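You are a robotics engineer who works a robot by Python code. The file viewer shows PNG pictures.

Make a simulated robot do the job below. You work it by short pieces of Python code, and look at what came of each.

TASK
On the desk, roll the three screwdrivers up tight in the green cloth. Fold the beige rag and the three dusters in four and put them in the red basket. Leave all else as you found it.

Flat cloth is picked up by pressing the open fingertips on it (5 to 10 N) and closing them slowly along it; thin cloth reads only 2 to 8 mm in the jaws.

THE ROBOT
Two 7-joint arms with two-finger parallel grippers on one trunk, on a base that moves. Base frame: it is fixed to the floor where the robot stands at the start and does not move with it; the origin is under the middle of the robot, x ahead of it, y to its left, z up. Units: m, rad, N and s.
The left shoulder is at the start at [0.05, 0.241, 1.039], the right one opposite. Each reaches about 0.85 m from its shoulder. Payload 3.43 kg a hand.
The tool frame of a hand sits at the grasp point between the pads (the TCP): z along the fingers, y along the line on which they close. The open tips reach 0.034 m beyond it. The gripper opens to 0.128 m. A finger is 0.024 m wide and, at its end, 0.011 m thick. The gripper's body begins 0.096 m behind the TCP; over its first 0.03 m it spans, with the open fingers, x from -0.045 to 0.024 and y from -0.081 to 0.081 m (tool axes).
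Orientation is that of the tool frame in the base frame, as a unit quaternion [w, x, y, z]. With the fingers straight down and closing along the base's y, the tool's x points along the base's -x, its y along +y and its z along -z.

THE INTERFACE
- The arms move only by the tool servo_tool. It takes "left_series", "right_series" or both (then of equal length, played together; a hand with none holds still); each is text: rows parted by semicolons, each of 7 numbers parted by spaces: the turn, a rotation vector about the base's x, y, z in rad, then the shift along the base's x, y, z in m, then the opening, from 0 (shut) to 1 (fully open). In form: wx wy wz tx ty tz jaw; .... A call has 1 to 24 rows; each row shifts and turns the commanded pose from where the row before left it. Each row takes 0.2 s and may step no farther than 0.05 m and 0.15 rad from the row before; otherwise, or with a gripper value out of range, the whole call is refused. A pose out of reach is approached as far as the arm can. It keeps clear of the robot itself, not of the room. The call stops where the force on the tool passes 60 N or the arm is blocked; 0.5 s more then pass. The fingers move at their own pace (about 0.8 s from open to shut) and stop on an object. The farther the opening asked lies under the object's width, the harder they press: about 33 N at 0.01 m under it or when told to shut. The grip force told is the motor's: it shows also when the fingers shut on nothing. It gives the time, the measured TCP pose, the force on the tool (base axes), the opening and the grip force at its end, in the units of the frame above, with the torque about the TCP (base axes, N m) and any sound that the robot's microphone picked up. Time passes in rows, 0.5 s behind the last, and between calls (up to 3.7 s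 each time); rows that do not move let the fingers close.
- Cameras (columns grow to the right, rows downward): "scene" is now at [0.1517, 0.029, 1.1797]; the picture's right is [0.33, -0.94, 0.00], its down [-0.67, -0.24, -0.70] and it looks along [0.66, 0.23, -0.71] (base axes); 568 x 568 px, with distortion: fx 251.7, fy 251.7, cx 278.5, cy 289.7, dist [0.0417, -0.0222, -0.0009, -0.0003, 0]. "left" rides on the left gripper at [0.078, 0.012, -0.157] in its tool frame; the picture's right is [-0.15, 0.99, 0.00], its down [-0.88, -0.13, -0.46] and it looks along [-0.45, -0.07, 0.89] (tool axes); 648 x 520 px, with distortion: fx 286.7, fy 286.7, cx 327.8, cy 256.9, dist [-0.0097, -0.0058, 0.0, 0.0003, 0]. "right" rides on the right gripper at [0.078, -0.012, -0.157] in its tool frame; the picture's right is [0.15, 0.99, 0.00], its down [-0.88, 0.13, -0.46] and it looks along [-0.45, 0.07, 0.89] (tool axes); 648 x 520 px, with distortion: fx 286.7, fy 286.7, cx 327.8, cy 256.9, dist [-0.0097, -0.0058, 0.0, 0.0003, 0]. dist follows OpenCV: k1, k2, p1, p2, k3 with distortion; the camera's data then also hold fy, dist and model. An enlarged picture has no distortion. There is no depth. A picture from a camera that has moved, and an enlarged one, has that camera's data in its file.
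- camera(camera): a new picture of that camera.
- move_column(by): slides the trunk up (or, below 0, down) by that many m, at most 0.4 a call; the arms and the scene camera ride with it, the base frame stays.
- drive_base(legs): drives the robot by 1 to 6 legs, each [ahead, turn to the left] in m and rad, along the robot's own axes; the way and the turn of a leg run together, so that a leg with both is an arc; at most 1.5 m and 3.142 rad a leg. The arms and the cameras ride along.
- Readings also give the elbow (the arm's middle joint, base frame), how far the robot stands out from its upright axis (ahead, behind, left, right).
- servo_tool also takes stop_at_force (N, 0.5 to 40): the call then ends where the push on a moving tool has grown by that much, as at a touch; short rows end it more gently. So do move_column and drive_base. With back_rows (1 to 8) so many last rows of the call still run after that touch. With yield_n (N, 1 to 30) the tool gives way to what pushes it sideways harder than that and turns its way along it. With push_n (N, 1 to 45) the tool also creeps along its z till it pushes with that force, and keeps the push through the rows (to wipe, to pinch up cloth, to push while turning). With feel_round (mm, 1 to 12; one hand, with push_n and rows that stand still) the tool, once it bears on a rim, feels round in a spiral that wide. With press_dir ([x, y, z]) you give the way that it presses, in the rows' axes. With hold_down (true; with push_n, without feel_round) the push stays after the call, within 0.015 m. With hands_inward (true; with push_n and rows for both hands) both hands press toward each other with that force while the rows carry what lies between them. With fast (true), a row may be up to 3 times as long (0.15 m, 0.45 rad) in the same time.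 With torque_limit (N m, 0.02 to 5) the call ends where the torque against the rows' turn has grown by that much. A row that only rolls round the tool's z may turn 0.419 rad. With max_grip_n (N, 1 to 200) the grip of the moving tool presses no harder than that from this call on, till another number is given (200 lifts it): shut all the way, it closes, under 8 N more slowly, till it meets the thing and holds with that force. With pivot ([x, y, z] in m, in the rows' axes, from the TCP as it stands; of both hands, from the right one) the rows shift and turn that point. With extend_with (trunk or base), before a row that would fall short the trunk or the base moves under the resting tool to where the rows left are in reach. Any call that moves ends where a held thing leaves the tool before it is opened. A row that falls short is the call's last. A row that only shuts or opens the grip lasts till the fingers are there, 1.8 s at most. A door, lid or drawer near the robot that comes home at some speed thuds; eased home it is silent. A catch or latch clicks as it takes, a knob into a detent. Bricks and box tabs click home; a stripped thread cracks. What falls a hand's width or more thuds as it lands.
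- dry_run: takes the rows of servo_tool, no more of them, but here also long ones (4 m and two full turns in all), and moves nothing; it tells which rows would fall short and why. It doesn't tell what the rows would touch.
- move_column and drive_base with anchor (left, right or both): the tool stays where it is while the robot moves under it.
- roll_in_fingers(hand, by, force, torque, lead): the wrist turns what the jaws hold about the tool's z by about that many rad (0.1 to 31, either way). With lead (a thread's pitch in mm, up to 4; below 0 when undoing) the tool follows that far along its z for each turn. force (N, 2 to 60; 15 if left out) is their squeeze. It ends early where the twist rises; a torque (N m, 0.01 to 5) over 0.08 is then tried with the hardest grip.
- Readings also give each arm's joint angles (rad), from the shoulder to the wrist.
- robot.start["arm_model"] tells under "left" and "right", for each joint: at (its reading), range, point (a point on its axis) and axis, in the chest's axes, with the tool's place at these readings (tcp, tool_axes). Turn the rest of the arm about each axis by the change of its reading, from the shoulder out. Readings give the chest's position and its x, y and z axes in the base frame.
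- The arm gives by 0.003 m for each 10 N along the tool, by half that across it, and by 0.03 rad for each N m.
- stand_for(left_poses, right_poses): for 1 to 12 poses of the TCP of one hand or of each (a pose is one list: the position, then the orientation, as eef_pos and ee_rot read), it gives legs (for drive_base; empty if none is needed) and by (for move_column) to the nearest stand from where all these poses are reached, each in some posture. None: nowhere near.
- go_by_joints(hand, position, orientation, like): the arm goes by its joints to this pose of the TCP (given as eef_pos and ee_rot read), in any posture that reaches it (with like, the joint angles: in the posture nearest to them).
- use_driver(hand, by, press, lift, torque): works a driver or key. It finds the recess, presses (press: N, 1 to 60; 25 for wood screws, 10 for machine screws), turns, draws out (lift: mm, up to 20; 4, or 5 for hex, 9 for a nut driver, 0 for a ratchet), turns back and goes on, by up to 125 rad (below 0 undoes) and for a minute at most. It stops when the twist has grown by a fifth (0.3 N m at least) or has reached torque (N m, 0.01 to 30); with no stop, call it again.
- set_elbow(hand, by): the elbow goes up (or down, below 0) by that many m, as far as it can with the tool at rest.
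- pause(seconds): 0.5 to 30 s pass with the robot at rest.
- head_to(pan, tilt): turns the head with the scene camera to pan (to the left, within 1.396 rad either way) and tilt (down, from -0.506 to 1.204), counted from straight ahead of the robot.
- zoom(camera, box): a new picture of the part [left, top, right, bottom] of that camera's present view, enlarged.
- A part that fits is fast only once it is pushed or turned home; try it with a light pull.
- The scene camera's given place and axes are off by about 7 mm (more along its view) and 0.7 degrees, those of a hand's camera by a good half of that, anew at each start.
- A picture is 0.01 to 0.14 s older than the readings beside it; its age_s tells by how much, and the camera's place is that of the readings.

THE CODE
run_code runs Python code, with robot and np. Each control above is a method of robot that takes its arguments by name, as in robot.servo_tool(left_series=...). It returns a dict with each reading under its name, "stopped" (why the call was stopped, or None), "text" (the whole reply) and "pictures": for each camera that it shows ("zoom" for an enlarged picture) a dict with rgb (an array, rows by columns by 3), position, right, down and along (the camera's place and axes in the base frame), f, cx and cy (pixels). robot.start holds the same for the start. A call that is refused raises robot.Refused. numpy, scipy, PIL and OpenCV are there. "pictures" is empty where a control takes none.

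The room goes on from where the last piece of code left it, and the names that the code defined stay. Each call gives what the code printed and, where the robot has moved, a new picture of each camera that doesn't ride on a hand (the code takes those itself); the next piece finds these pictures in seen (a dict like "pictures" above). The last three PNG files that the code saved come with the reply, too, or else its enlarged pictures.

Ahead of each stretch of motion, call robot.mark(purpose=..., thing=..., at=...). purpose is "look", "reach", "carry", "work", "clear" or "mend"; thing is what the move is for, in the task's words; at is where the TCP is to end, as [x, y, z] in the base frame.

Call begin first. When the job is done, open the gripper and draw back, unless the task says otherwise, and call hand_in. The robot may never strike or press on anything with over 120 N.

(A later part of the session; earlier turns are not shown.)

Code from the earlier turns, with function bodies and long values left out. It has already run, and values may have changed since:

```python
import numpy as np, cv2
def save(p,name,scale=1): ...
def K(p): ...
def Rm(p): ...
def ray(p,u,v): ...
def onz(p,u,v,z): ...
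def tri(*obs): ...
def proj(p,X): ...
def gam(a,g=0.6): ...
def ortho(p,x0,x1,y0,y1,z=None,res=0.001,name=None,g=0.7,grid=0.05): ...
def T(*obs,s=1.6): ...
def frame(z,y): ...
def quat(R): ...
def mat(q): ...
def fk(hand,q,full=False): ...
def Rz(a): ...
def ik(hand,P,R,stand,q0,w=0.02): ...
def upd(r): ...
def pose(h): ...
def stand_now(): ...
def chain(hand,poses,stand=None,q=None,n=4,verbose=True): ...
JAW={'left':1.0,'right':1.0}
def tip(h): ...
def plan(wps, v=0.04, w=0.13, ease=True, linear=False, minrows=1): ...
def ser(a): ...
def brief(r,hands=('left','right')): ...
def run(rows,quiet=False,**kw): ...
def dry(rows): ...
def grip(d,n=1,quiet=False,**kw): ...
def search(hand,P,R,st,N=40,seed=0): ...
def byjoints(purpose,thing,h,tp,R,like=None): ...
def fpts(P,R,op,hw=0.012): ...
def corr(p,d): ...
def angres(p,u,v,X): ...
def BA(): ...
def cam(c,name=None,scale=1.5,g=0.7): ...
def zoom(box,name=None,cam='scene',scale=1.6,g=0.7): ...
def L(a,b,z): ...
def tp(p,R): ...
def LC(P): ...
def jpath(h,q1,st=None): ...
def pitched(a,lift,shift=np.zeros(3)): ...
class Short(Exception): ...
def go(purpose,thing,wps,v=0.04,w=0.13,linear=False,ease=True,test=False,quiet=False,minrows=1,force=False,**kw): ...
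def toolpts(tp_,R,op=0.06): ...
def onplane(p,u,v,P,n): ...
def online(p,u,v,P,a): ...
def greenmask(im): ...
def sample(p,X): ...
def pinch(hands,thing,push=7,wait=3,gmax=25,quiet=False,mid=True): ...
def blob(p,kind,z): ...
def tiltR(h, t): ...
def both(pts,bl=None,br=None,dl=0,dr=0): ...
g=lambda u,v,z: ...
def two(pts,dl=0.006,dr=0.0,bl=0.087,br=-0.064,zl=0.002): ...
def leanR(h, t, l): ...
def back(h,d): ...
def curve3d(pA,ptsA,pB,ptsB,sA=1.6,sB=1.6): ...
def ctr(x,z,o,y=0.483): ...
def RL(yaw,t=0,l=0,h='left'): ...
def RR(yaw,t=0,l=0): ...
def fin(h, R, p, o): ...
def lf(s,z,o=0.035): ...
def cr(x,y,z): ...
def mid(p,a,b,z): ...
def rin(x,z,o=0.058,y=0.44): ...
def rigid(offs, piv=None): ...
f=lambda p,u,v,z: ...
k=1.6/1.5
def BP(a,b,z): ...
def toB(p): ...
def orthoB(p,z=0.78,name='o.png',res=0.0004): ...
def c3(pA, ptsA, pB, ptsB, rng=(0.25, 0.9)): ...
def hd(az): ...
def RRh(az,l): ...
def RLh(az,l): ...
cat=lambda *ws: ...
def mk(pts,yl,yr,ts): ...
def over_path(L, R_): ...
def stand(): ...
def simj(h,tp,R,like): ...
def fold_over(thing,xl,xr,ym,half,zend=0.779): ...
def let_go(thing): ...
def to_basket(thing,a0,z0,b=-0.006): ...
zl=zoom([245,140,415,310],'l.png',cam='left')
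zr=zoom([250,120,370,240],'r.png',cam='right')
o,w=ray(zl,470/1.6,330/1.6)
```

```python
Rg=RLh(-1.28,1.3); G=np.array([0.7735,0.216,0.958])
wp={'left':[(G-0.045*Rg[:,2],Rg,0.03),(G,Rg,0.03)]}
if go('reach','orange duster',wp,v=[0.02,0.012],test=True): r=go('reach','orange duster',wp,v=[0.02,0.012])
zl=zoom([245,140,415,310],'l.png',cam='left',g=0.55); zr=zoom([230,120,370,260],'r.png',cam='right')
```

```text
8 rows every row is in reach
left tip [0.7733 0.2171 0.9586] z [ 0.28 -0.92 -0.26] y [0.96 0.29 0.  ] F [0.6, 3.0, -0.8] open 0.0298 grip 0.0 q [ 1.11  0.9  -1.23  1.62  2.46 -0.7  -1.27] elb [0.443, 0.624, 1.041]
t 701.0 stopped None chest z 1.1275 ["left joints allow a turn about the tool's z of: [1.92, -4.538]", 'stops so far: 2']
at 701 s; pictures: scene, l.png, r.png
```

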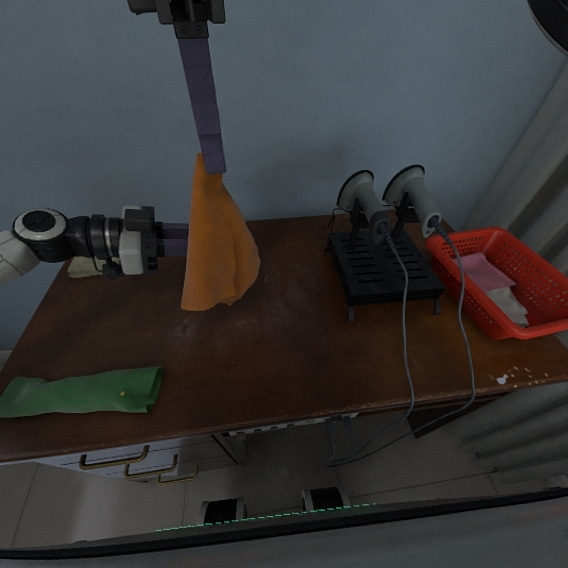

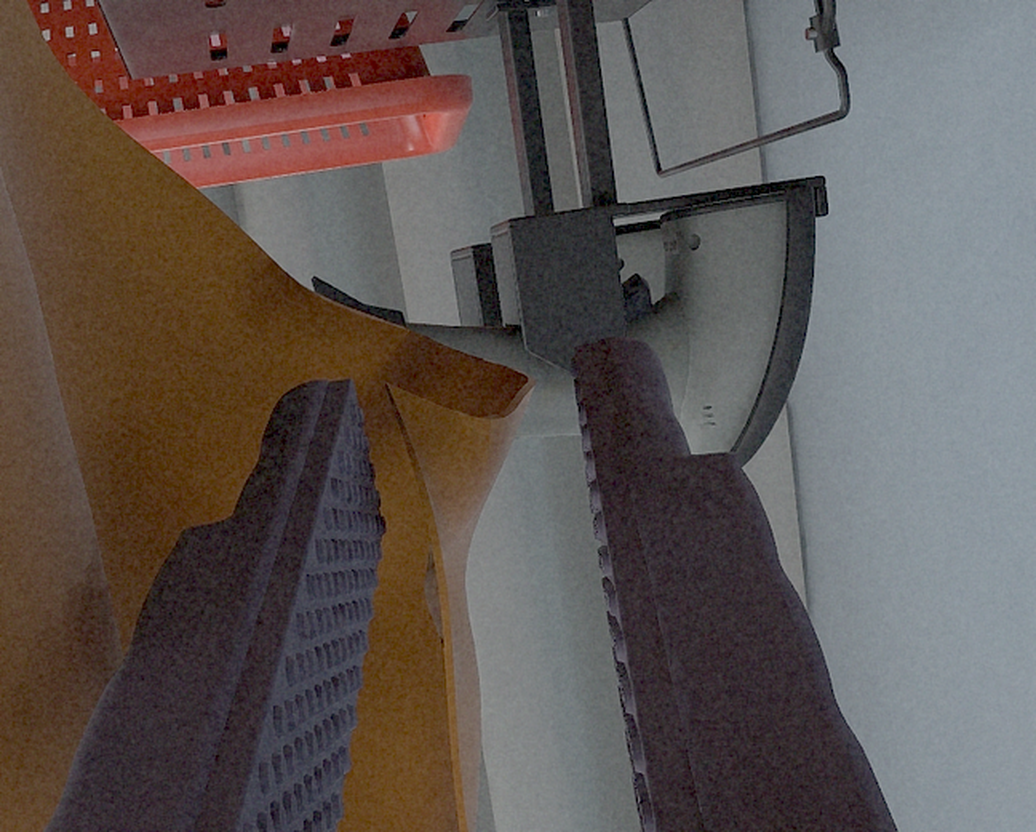

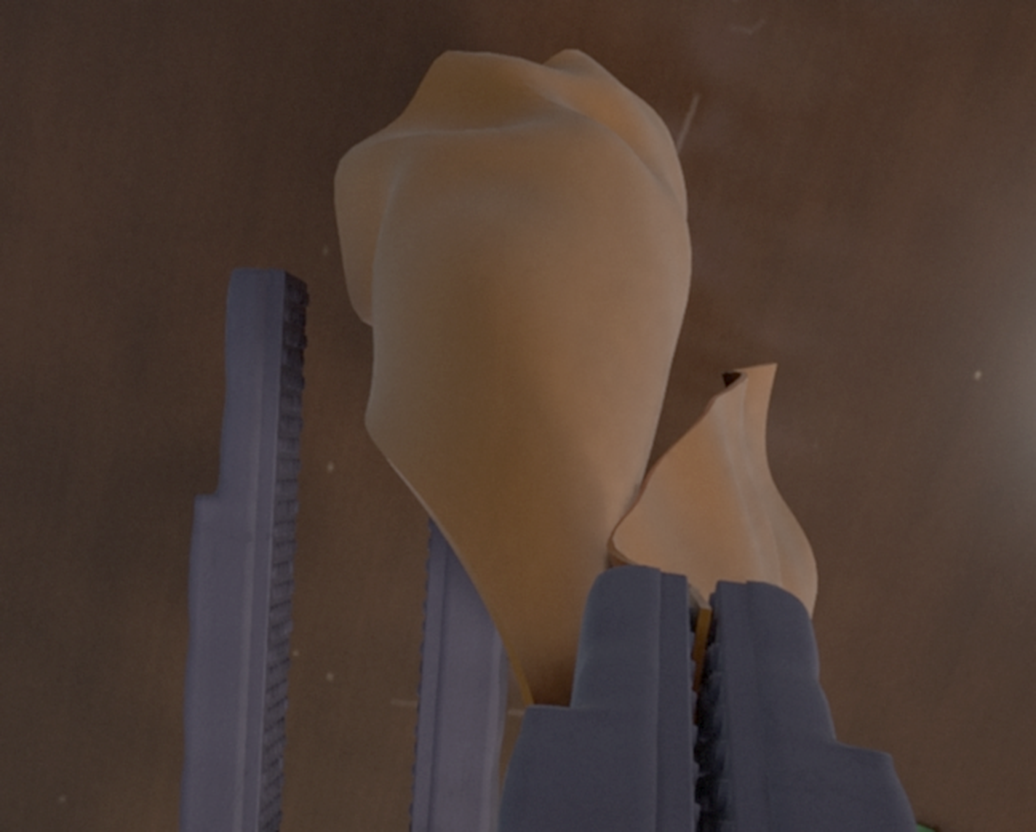

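```python
o2,w2=ray(zl,386/1.6,383/1.6)
A=np.zeros((3,3));bb=np.zeros(3)
for oo,ww in ((o,w),(o2,w2)):
    M=np.eye(3)-np.outer(ww,ww);A+=M;bb+=M@oo
X=np.linalg.solve(A,bb); R_=pose('left')[1]; print(X,'in tool frame from tip',(R_.T@(X-tip('left'))).round(4))
e2=c3(zr,[(370,324),(350,290),(338,230),(335,175)],zl,[(386,383),(420,398),(470,414),(500,418),(520,400),(532,380)],rng=(0.25,0.55))
print(((e2-tip('left'))@R_).round(4))
```

```text
[0.7604 0.2244 0.9482] in tool frame from tip [ 0.0129 -0.0103 -0.0075]
   [0.7725 0.2256 0.9538] 0.7
   [0.7783 0.2206 0.9543] 0.5
   [0.7843 0.2108 0.9519] 0.5
   [0.788  0.201  0.9522] 2.2
[[ 0.0069  0.0016 -0.0068]
 [ 0.0047  0.0057 -0.0007]
 [ 0.0041  0.0087  0.0106]
 [ 0.0011  0.0094  0.0206]]
at 701 s; pictures: none, as the robot has not moved
```

```python
R_=pose('left')[1]; G=tip('left')+R_@np.array([0.001,0.003,0.013])
r=go('reach','orange duster',{'left':[(G,RLh(-1.08,1.3),0.03)]},v=0.008,w=0.08,quiet=True)
zl0=zoom([245,140,415,310],'l0.png',cam='left',g=0.55)
robot.mark(purpose='work',thing='orange duster',at=[float(x) for x in pose('left')[0]])
grip({'left':0},max_grip_n=25)
zl=zoom([265,160,395,290],'l.png',cam='left',g=0.55); zr=zoom([230,120,370,260],'r.png',cam='right')
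```

```text
left tip [0.7802 0.2056 0.9544] z [ 0.45 -0.85 -0.26] y [0.88 0.47 0.  ] F [2.7, 0.6, -0.5] open 0.002 grip 33.1 q [ 1.17  0.96 -1.38  1.82  2.28 -0.34 -1.02] elb [0.434, 0.634, 1.055]
t 704.1 stopped None chest z 1.1275 ["left joints allow a turn about the tool's z of: [2.269, -4.363]", 'stops so far: 2']
at 705 s; pictures: scene, l0.png, l.png, r.png
```

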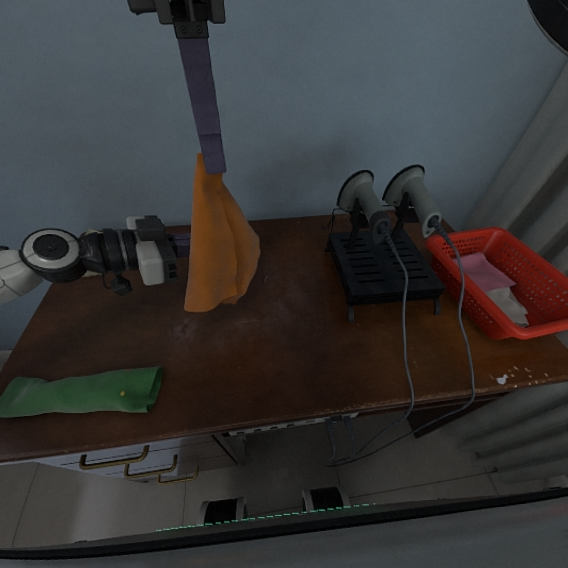

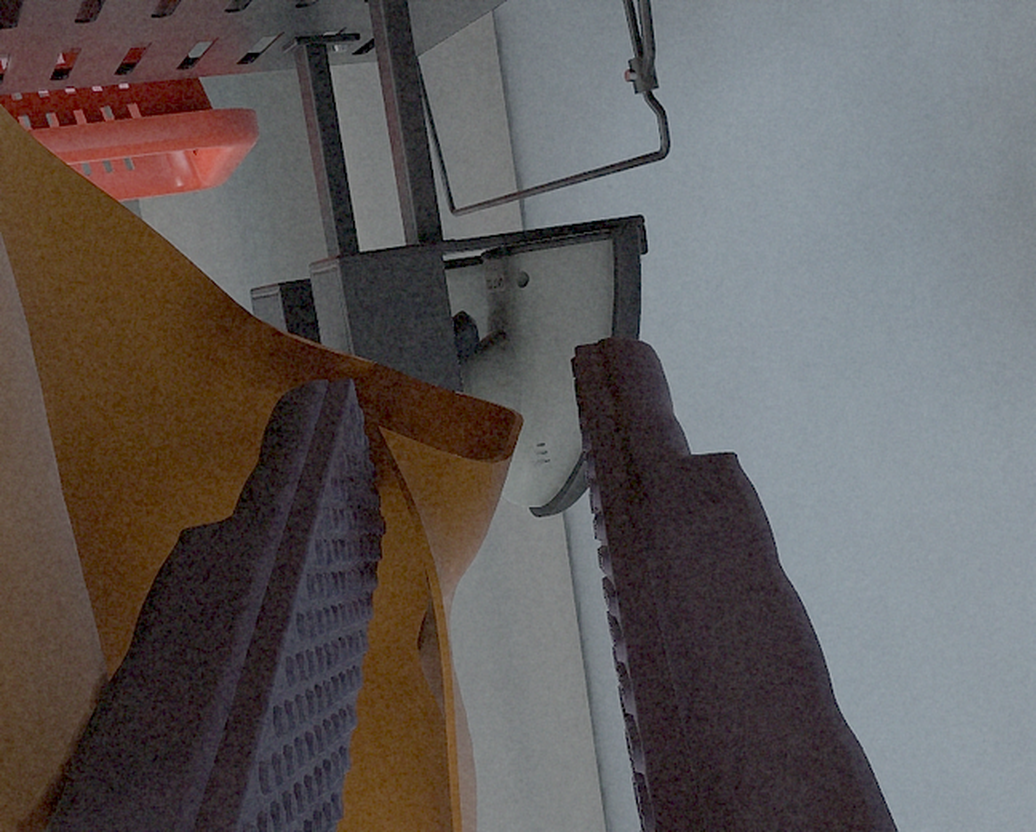

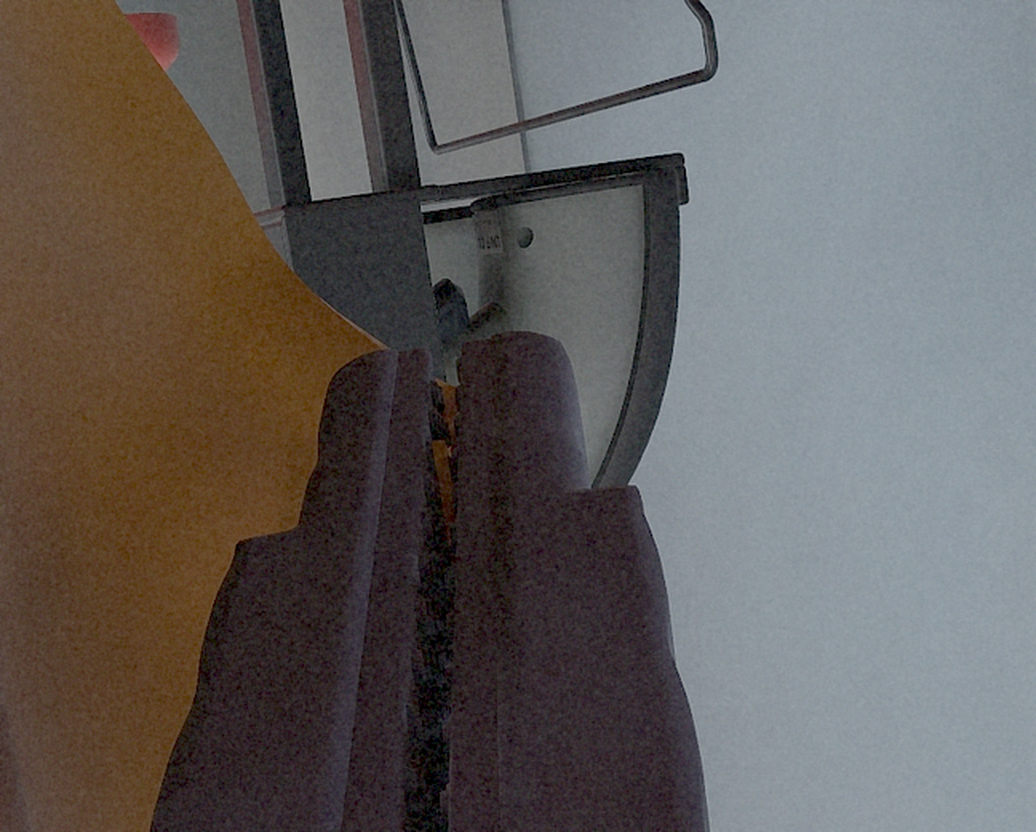

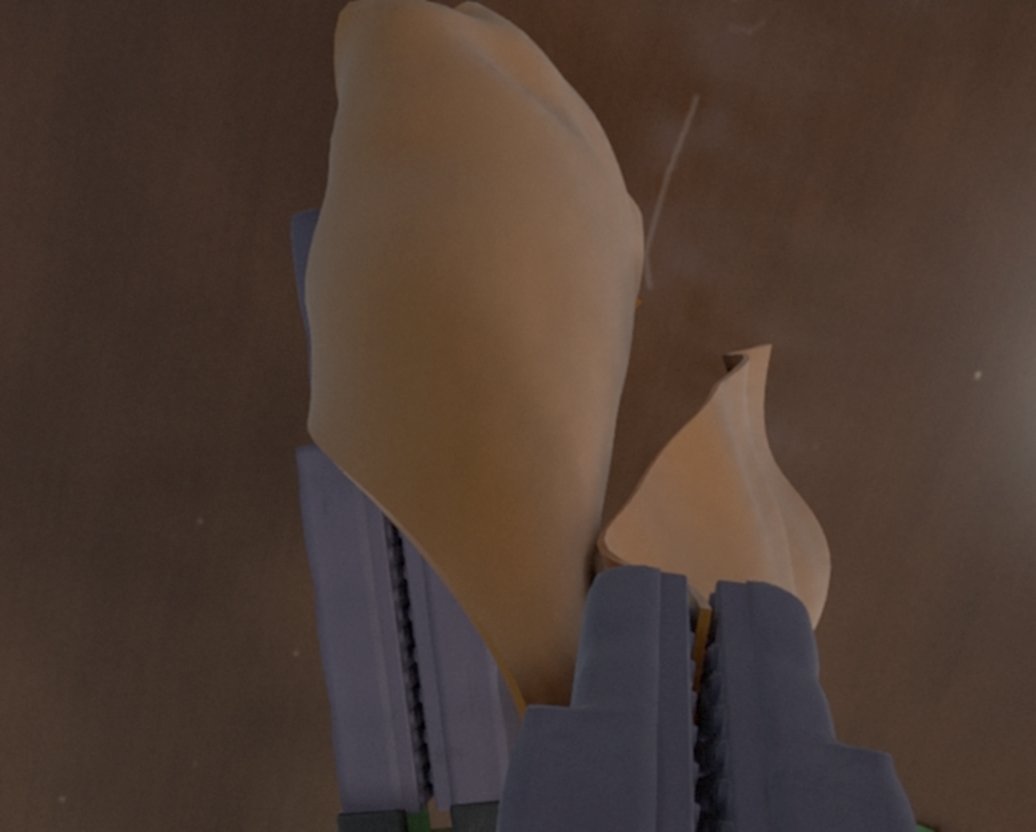

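```python
import inspect
print(tip('left'),tip('right'),JAW)
ps=cam('scene','s.png'); pl=cam('left','l.png'); pr=cam('right','r.png')
```

```text
[0.7802 0.2056 0.9544] [0.7098 0.2102 1.1202] {'left': 0.0, 'right': 0.0}
at 706 s; pictures: s.png, l.png, r.png
```

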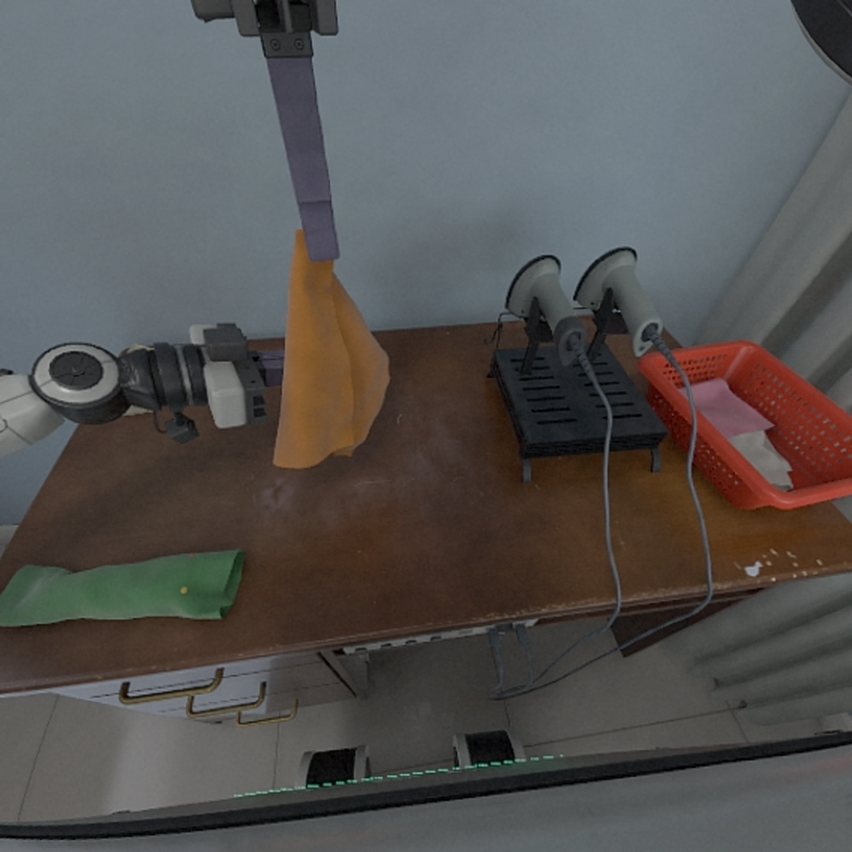

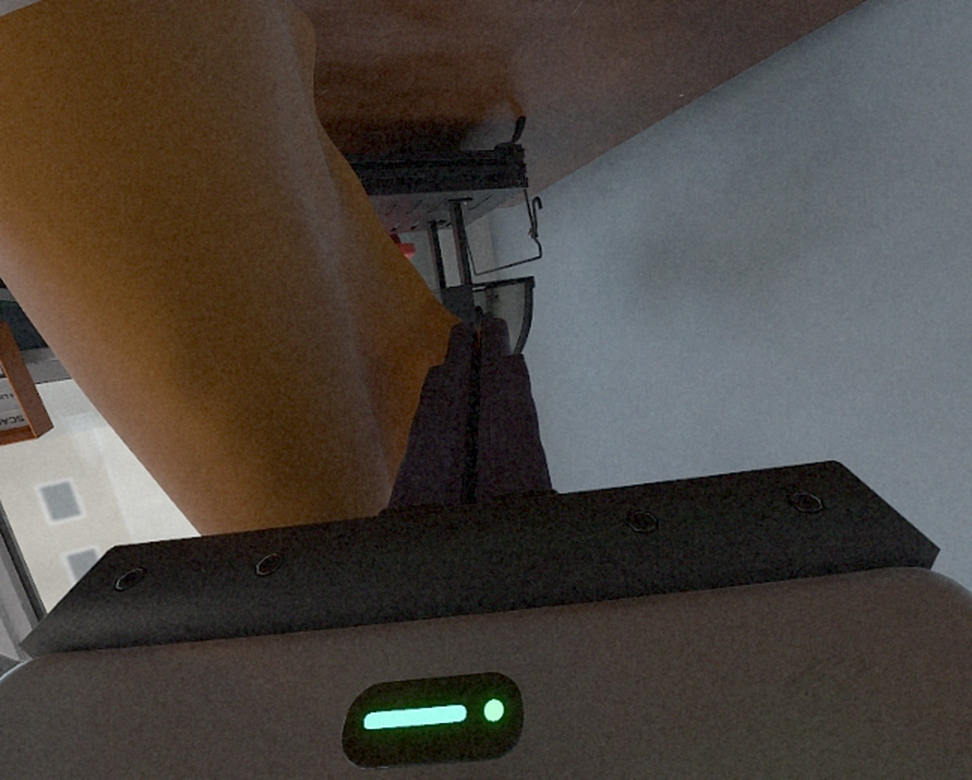

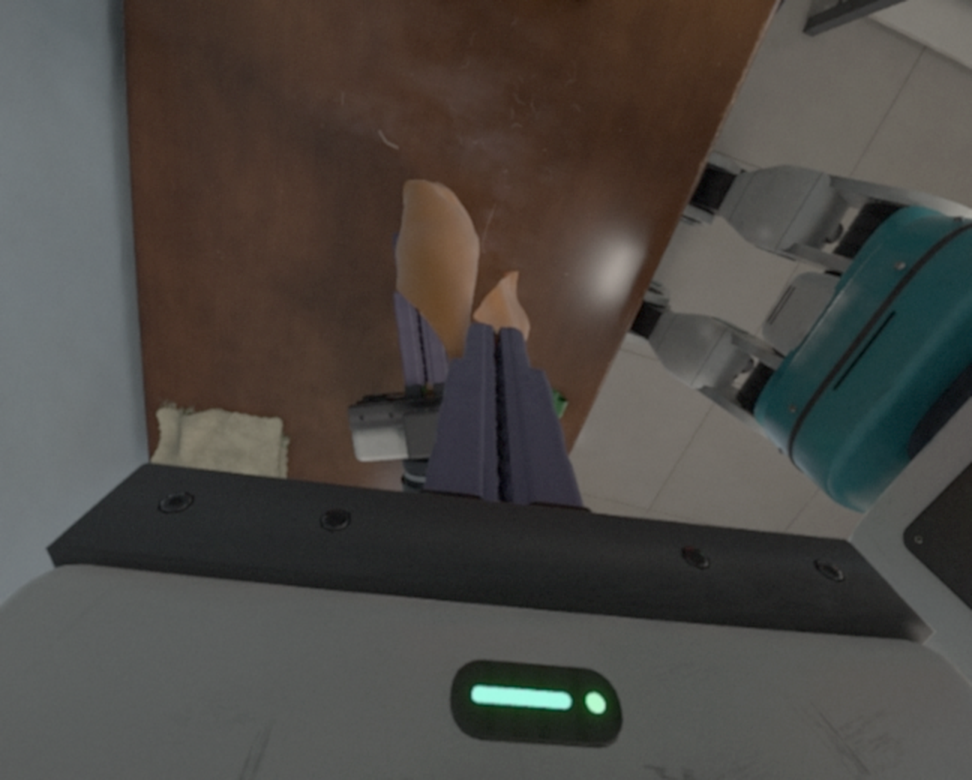

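```python
wp={'left':[([0.768,0.26,0.965],RL(0.42,0,1.1),None),([0.725,0.318,0.99],RL(0.22,0,0.6),None),([0.668,0.340,1.02],RL(0,0,0.0),None)],
    'right':[([0.70,0.19,1.11],RR(0.2,0,0),None),([0.684,0.158,1.07],RR(0.1,0,0),None),([0.668,0.134,1.02],RR(0,0,0),None)]}
go('work','orange duster',wp,v=0.025,test=True)
go('work','orange duster',wp,v=0.025)
ps=zoom([100,130,340,370],'s.png'); pl=cam('left','l.png'); pr=cam('right','r.png')
```

```text
13 rows every row is in reach
left tip [0.6678 0.3409 1.0199] z [ 0.  0. -1.] y [1. 0. 0.] F [0.0, 0.6, -0.1] open 0.002 grip 32.6 q [ 2.03  0.68 -1.66  1.7   1.94 -1.72 -0.6 ] elb [0.486, 0.574, 1.237]
right tip [0.6676 0.1338 1.0199] z [-0.  0. -1.] y [-1.   -0.01 -0.  ] F [0.9, 0.3, 0.4] open 0.0019 grip 33.5 q [ 2.14  0.26 -1.79  1.53  2.12 -1.54 -0.32] elb [0.557, -0.147, 1.287]
t 709.4 stopped None chest z 1.1273 ["left joints allow a turn about the tool's z of: [2.443, -4.014]", "right joints allow a turn about the tool's z of: [3.665, -2.793]", 'stops so far: 2']
at 711 s; pictures: scene, s.png, l.png, r.png
```

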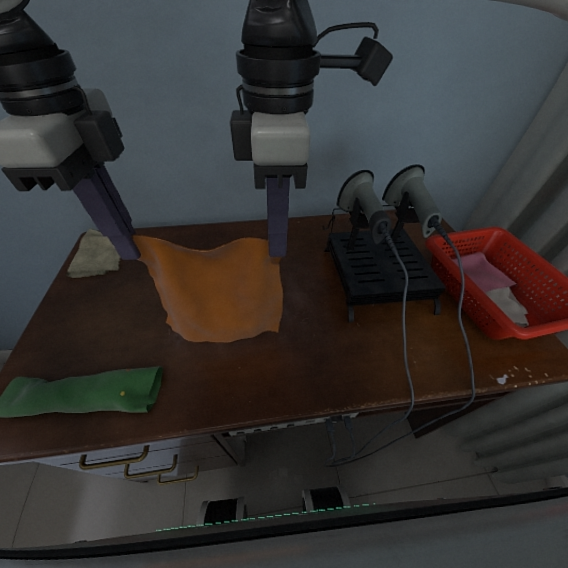

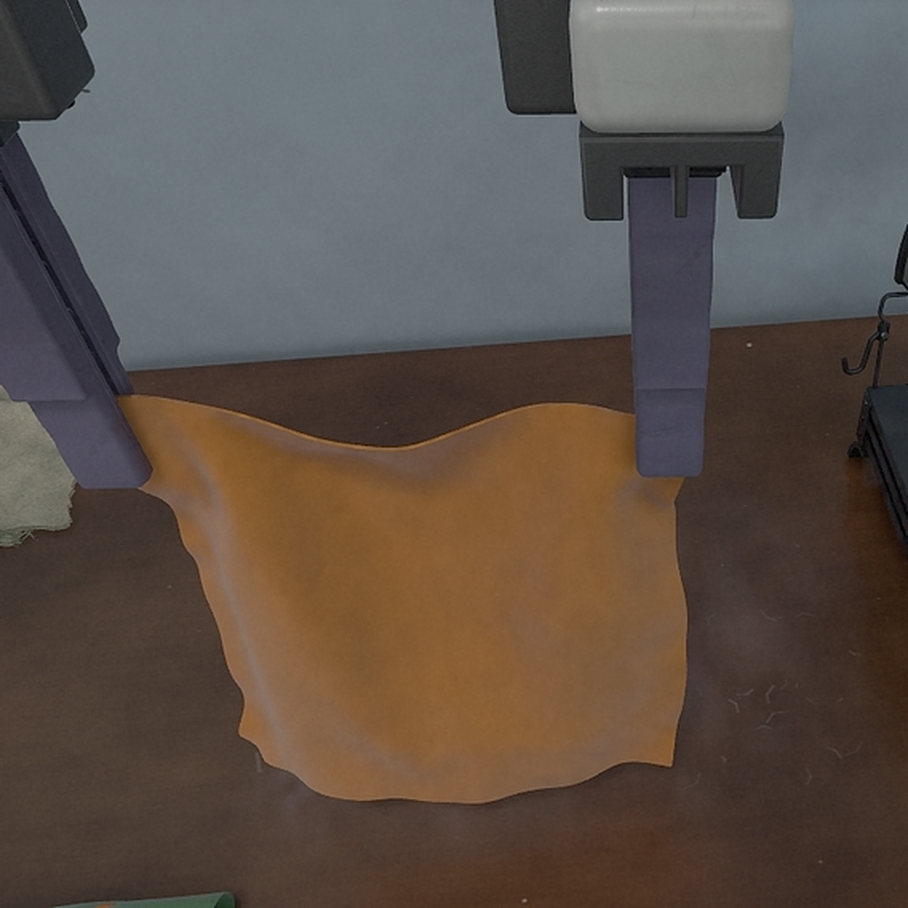

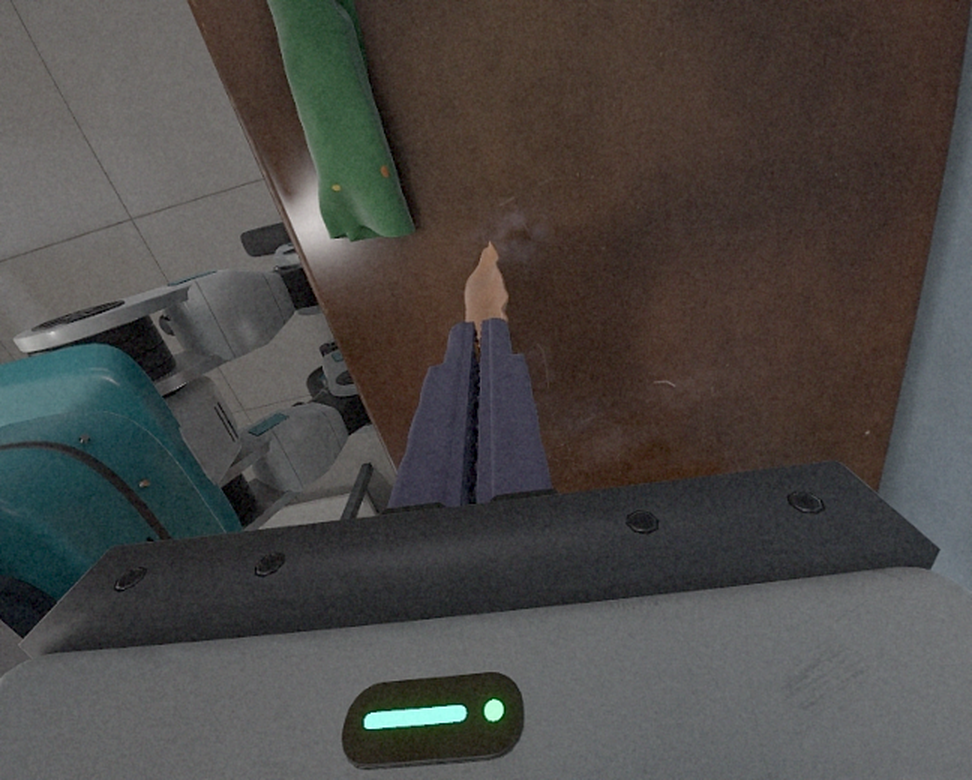

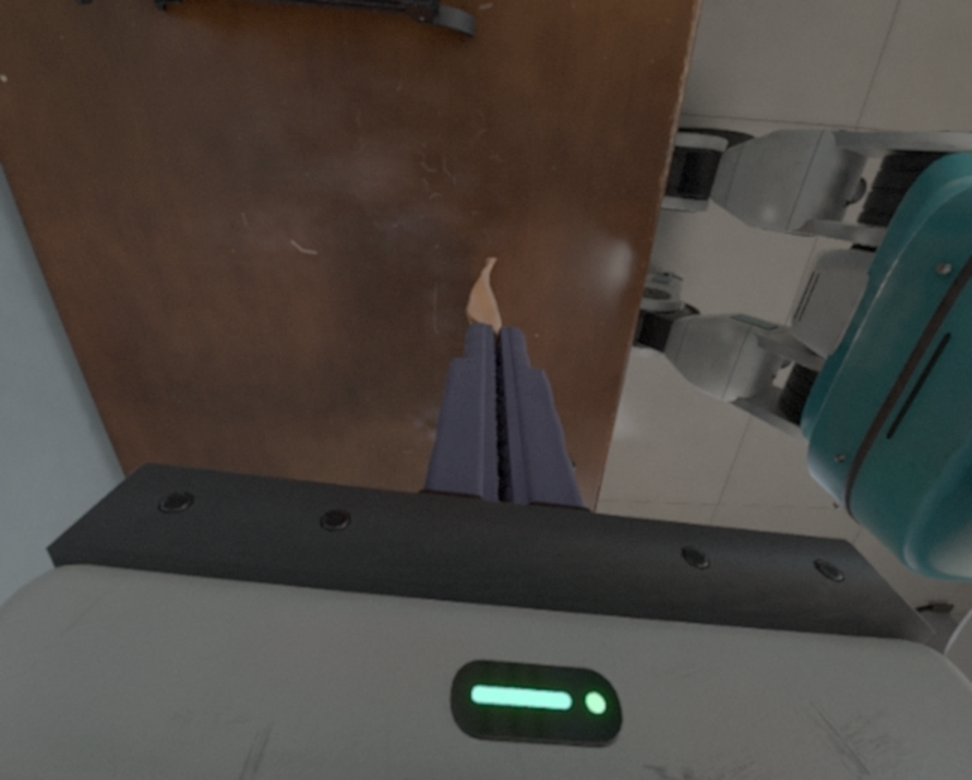

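```python
thing='orange duster'
go('work',thing,mk([(0.68,0.975),(0.72,0.935),(0.772,0.898),(0.825,0.878)],0.346,0.128,[0,0,-0.05,-0.1]),v=0.025)
ps=zoom([140,210,320,390],'s.png'); pl=cam('left','l.png'); pr=cam('right','r.png')
```

```text
left tip [0.8247 0.3457 0.8778] z [ 0.1 -0.  -1. ] y [ 1.   -0.01  0.1 ] F [-0.9, 0.6, -1.0] open 0.002 grip 32.5 q [ 1.71  0.44 -1.77  1.16  1.68 -1.42 -0.92] elb [0.548, 0.511, 1.165]
right tip [0.8249 0.1279 0.8776] z [ 0.11 -0.   -0.99] y [-0.99 -0.01 -0.11] F [0.6, -1.0, -0.5] open 0.0019 grip 33.2 q [ 1.81  0.1  -1.97  1.03  1.88 -1.32 -0.66] elb [0.599, -0.094, 1.194]
t 713.2 stopped None chest z 1.1284 ["left joints allow a turn about the tool's z of: [2.094, -4.014]", "right joints allow a turn about the tool's z of: [3.84, -2.269]", 'stops so far: 2']
at 714 s; pictures: scene, s.png, l.png, r.png
```

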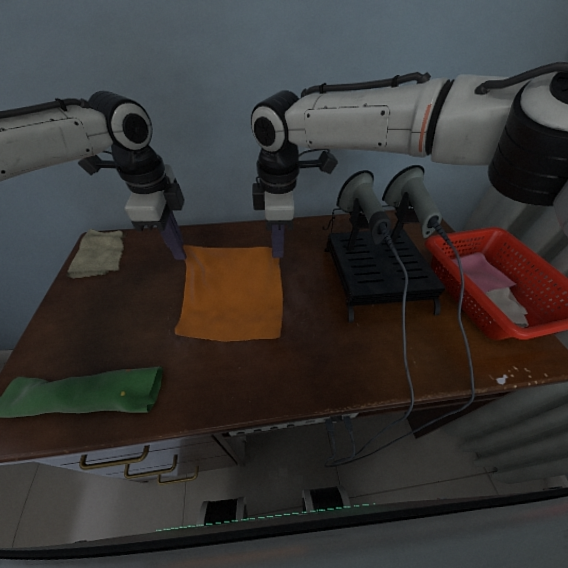

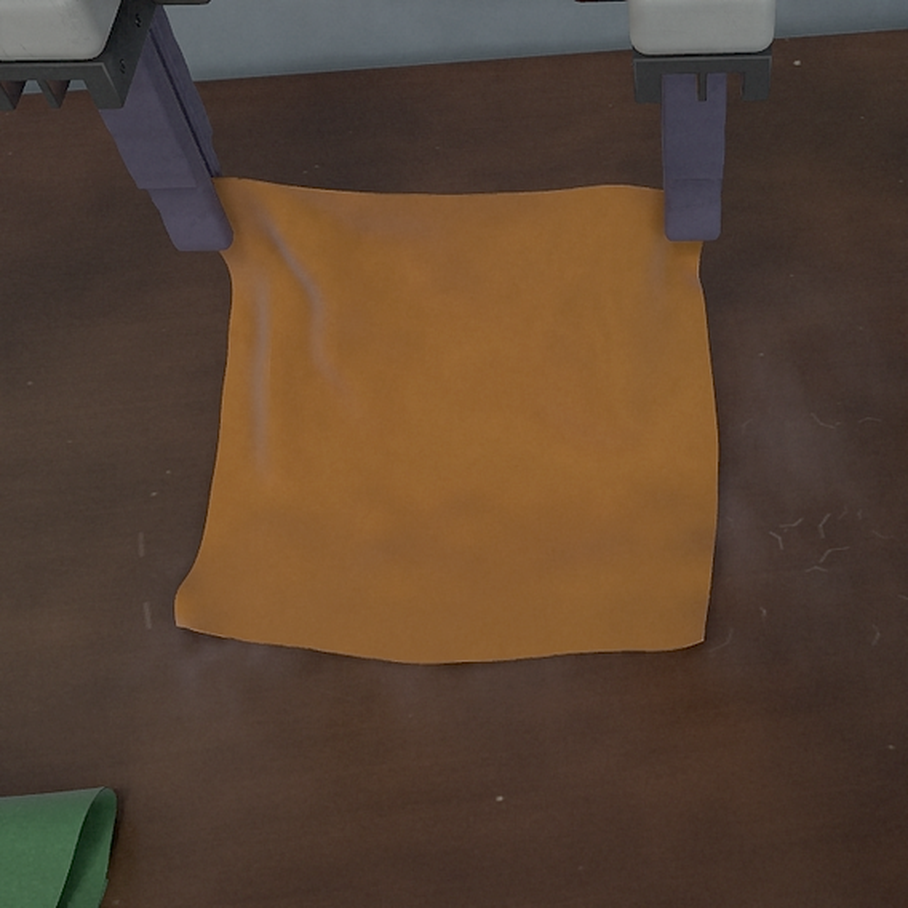

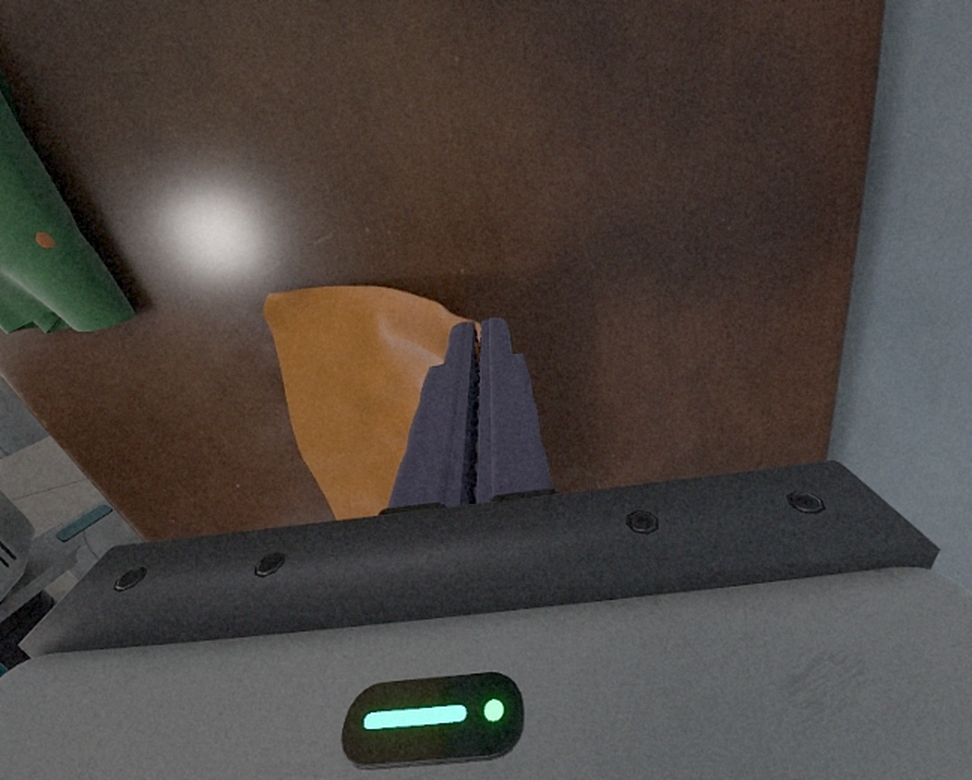

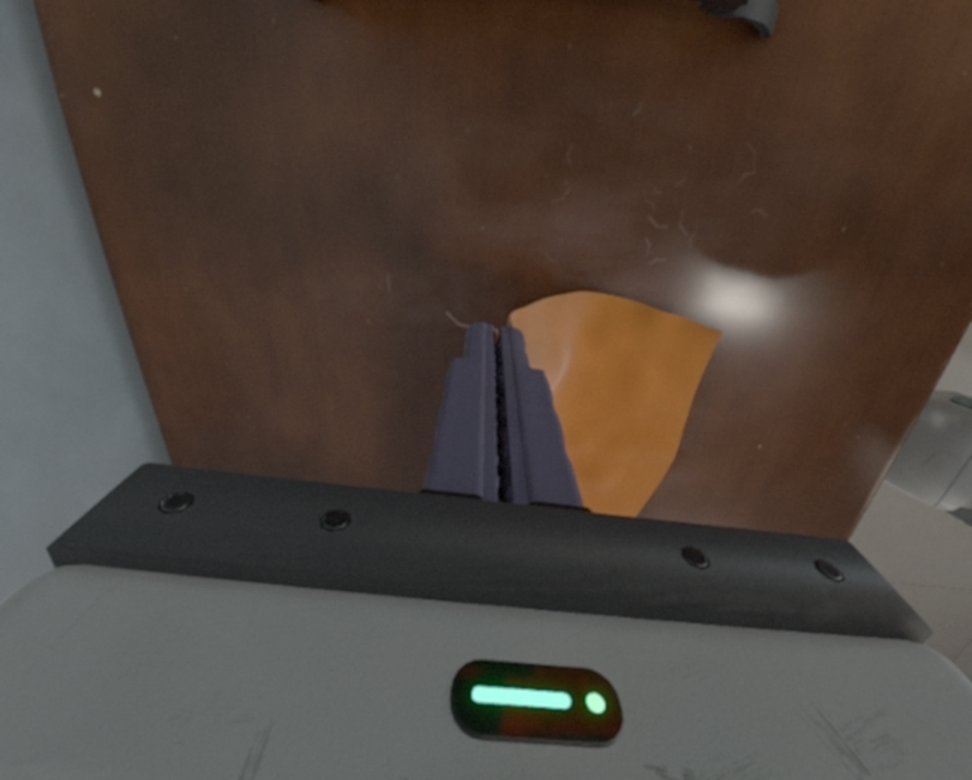

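```python
B_=T((ps,177,626),(pl,268*k,295*k)); C_=T((ps,704,641),(pr,722*k,333*k))
print(B_,C_)
print(onz(ps,177/1.6,626/1.6,0.763),onz(ps,704/1.6,641/1.6,0.763),onz(ps,430/1.6,663/1.6,0.763))
```

```text
(array([0.6886, 0.3643, 0.7626]), [0.0006, 0.0006]) (array([0.6714, 0.1275, 0.7658]), [0.0002, 0.0002])
[0.6881 0.3647 0.763 ] [0.673  0.1275 0.763 ] [0.6658 0.249  0.763 ]
at 714 s; pictures: none, as the robot has not moved
```

```python
fold_over(thing,0.711,0.696,0.247,0.1095)
ps=zoom([130,250,310,400],'s.png'); pl=cam('left','l.png'); pr=cam('right','r.png')
```

```text
left tip [0.7111 0.356  0.7795] z [ 0.55 -0.   -0.84] y [0.84 0.   0.55] F [-0.1, -0.4, 0.8] open 0.002 grip 32.9 q [ 1.56  0.87 -2.02  2.16  0.68 -1.12 -0.02] elb [0.469, 0.618, 1.119]
right tip [0.6954 0.1382 0.7793] z [ 0.54  0.   -0.84] y [-0.84 -0.01 -0.54] F [2.7, -0.6, -0.1] open 0.0019 grip 32.7 q [ 1.86  0.05 -2.26  1.98  0.98 -1.12  0.65] elb [0.596, -0.083, 1.204]
t 716.3 stopped None chest z 1.1293 ["left joints allow a turn about the tool's z of: [3.316, -4.538]", "right joints allow a turn about the tool's z of: [3.84, -1.745]", 'stops so far: 2']
at 716 s; pictures: scene, s.png, l.png, r.png
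```

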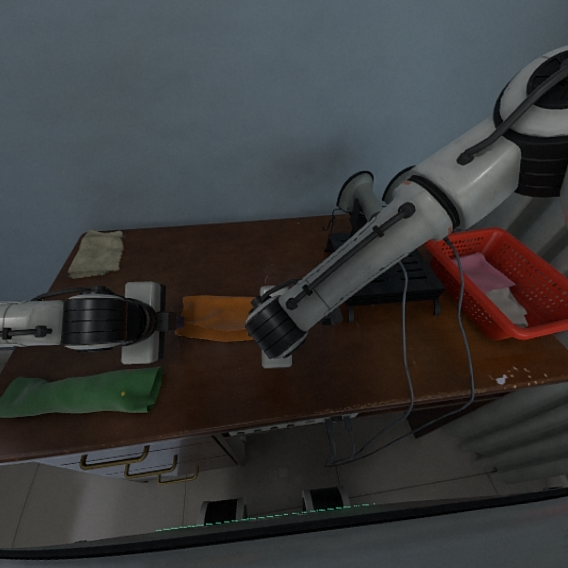

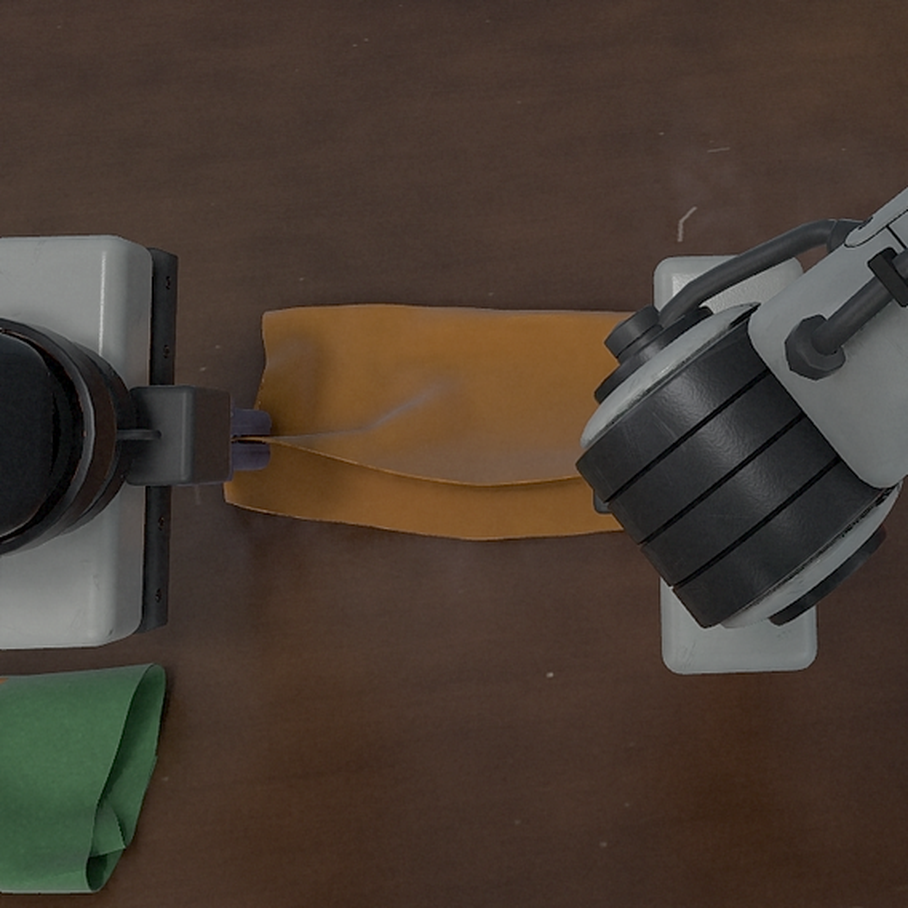

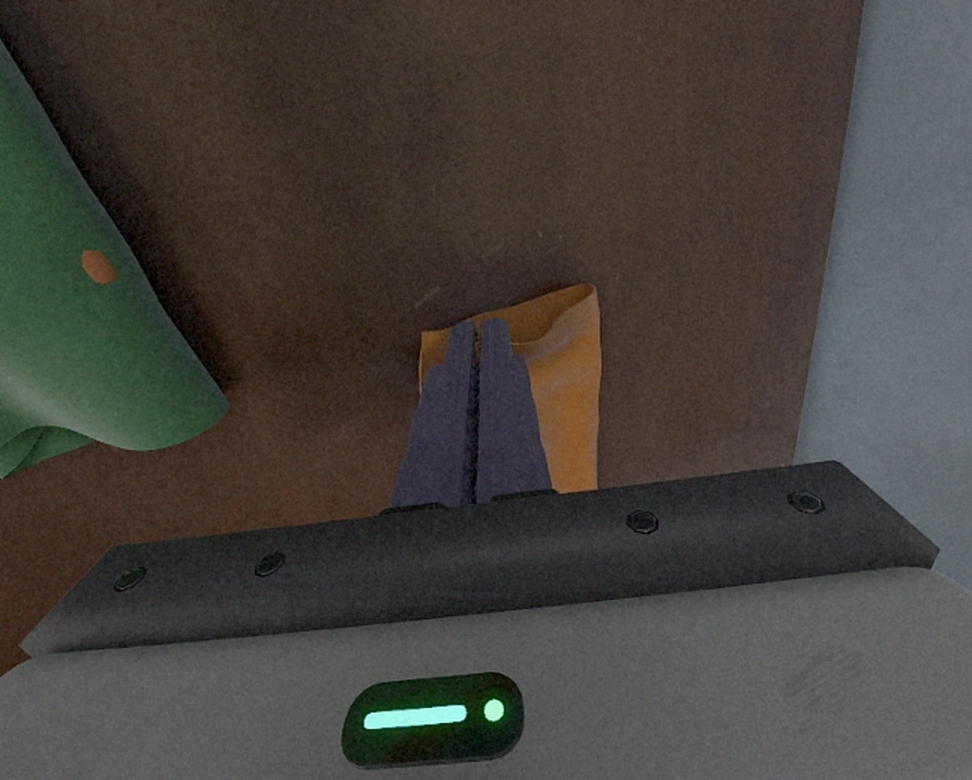

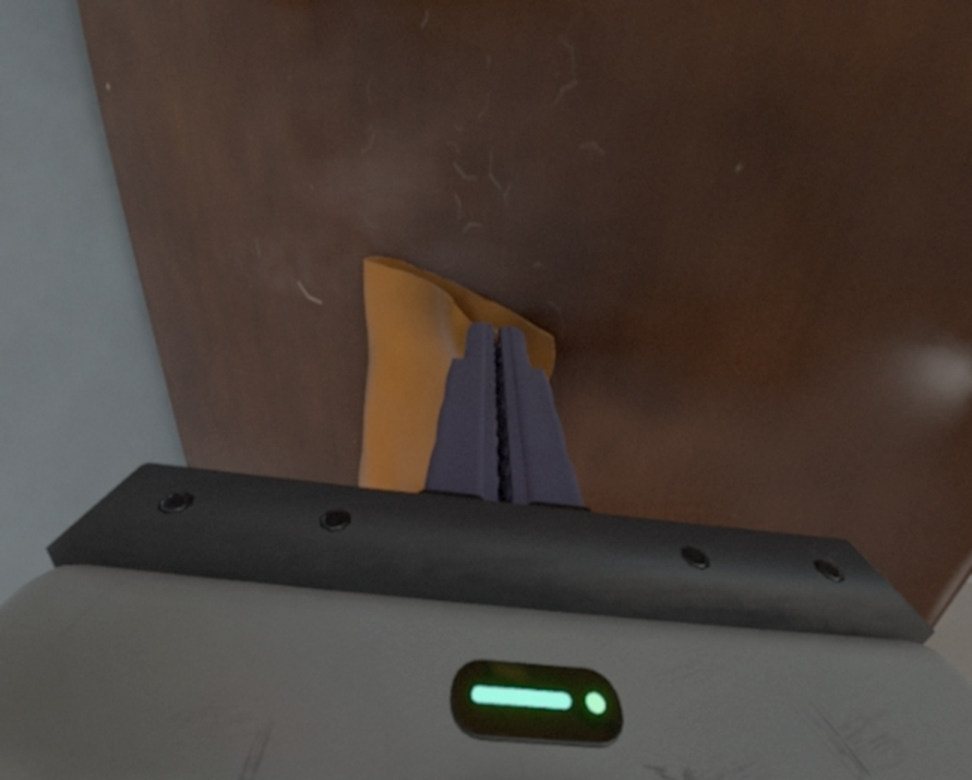

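```python
for (u,v,z) in [(265,313,0.768),(480,310,0.768),(640,314,0.768),(226,500,0.763),(480,540,0.763),(480,485,0.78),(480,485,0.79),(250,438,0.795)]:
    print((u,v),onz(ps,u/1.6,v/1.6,z))
print(T((ps,265,313),(pl,594*k,286*k)))
print(onz(pr,367/1.5,259/1.5,0.768),onz(pr,556/1.5,338/1.5,0.763))
```

```text
(265, 313) [0.7925 0.3677 0.768 ]
(480, 310) [0.7912 0.2609 0.768 ]
(640, 314) [0.7863 0.1808 0.768 ]
(226, 500) [0.6887 0.365  0.763 ]
(480, 540) [0.665 0.249 0.763]
(480, 485) [0.6826 0.2481 0.78  ]
(480, 485) [0.6765 0.246  0.79  ]
(250, 438) [0.7003 0.3476 0.795 ]
(array([0.7856, 0.3637, 0.7777]), [0.0007, 0.0007])
[0.7923 0.1182 0.768 ] [0.6714 0.1282 0.763 ]
at 716 s; pictures: none, as the robot has not moved
```

```python
go('work',thing,{'left':[([0.707,0.357,0.778],RL(0,-0.58,0),None)],'right':[([0.689,0.137,0.778],RR(0,-0.58,0),None)]},v=0.01,quiet=True)
let_go(thing)
ps=zoom([150,240,310,400],'s.png'); pl=cam('left','l.png'); pr=cam('right','r.png')
```

```text
left tip [0.6994 0.4093 0.8801] z [ 0.1  -0.3  -0.95] y [1.   0.03 0.1 ] F [-0.4, 1.4, -0.7] open 0.0281 grip 0.0 q [ 1.79  1.05 -1.82  1.76  1.86 -1.23 -0.96] elb [0.42, 0.651, 1.159]
right tip [0.689  0.1509 0.8851] z [ 0.05  0.11 -0.99] y [-0.82 -0.56 -0.1 ] F [0.5, -0.8, -1.6] open 0.049 grip 0.1 q [ 1.97  0.28 -1.99  1.66  1.93 -1.14 -0.86] elb [0.581, -0.15, 1.239]
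t 720.3 stopped None chest z 1.1274 ["left joints allow a turn about the tool's z of: [1.92, -4.189]", "right joints allow a turn about the tool's z of: [4.189, -2.094]", 'stops so far: 2']
at 720 s; pictures: scene, s.png, l.png, r.png
```

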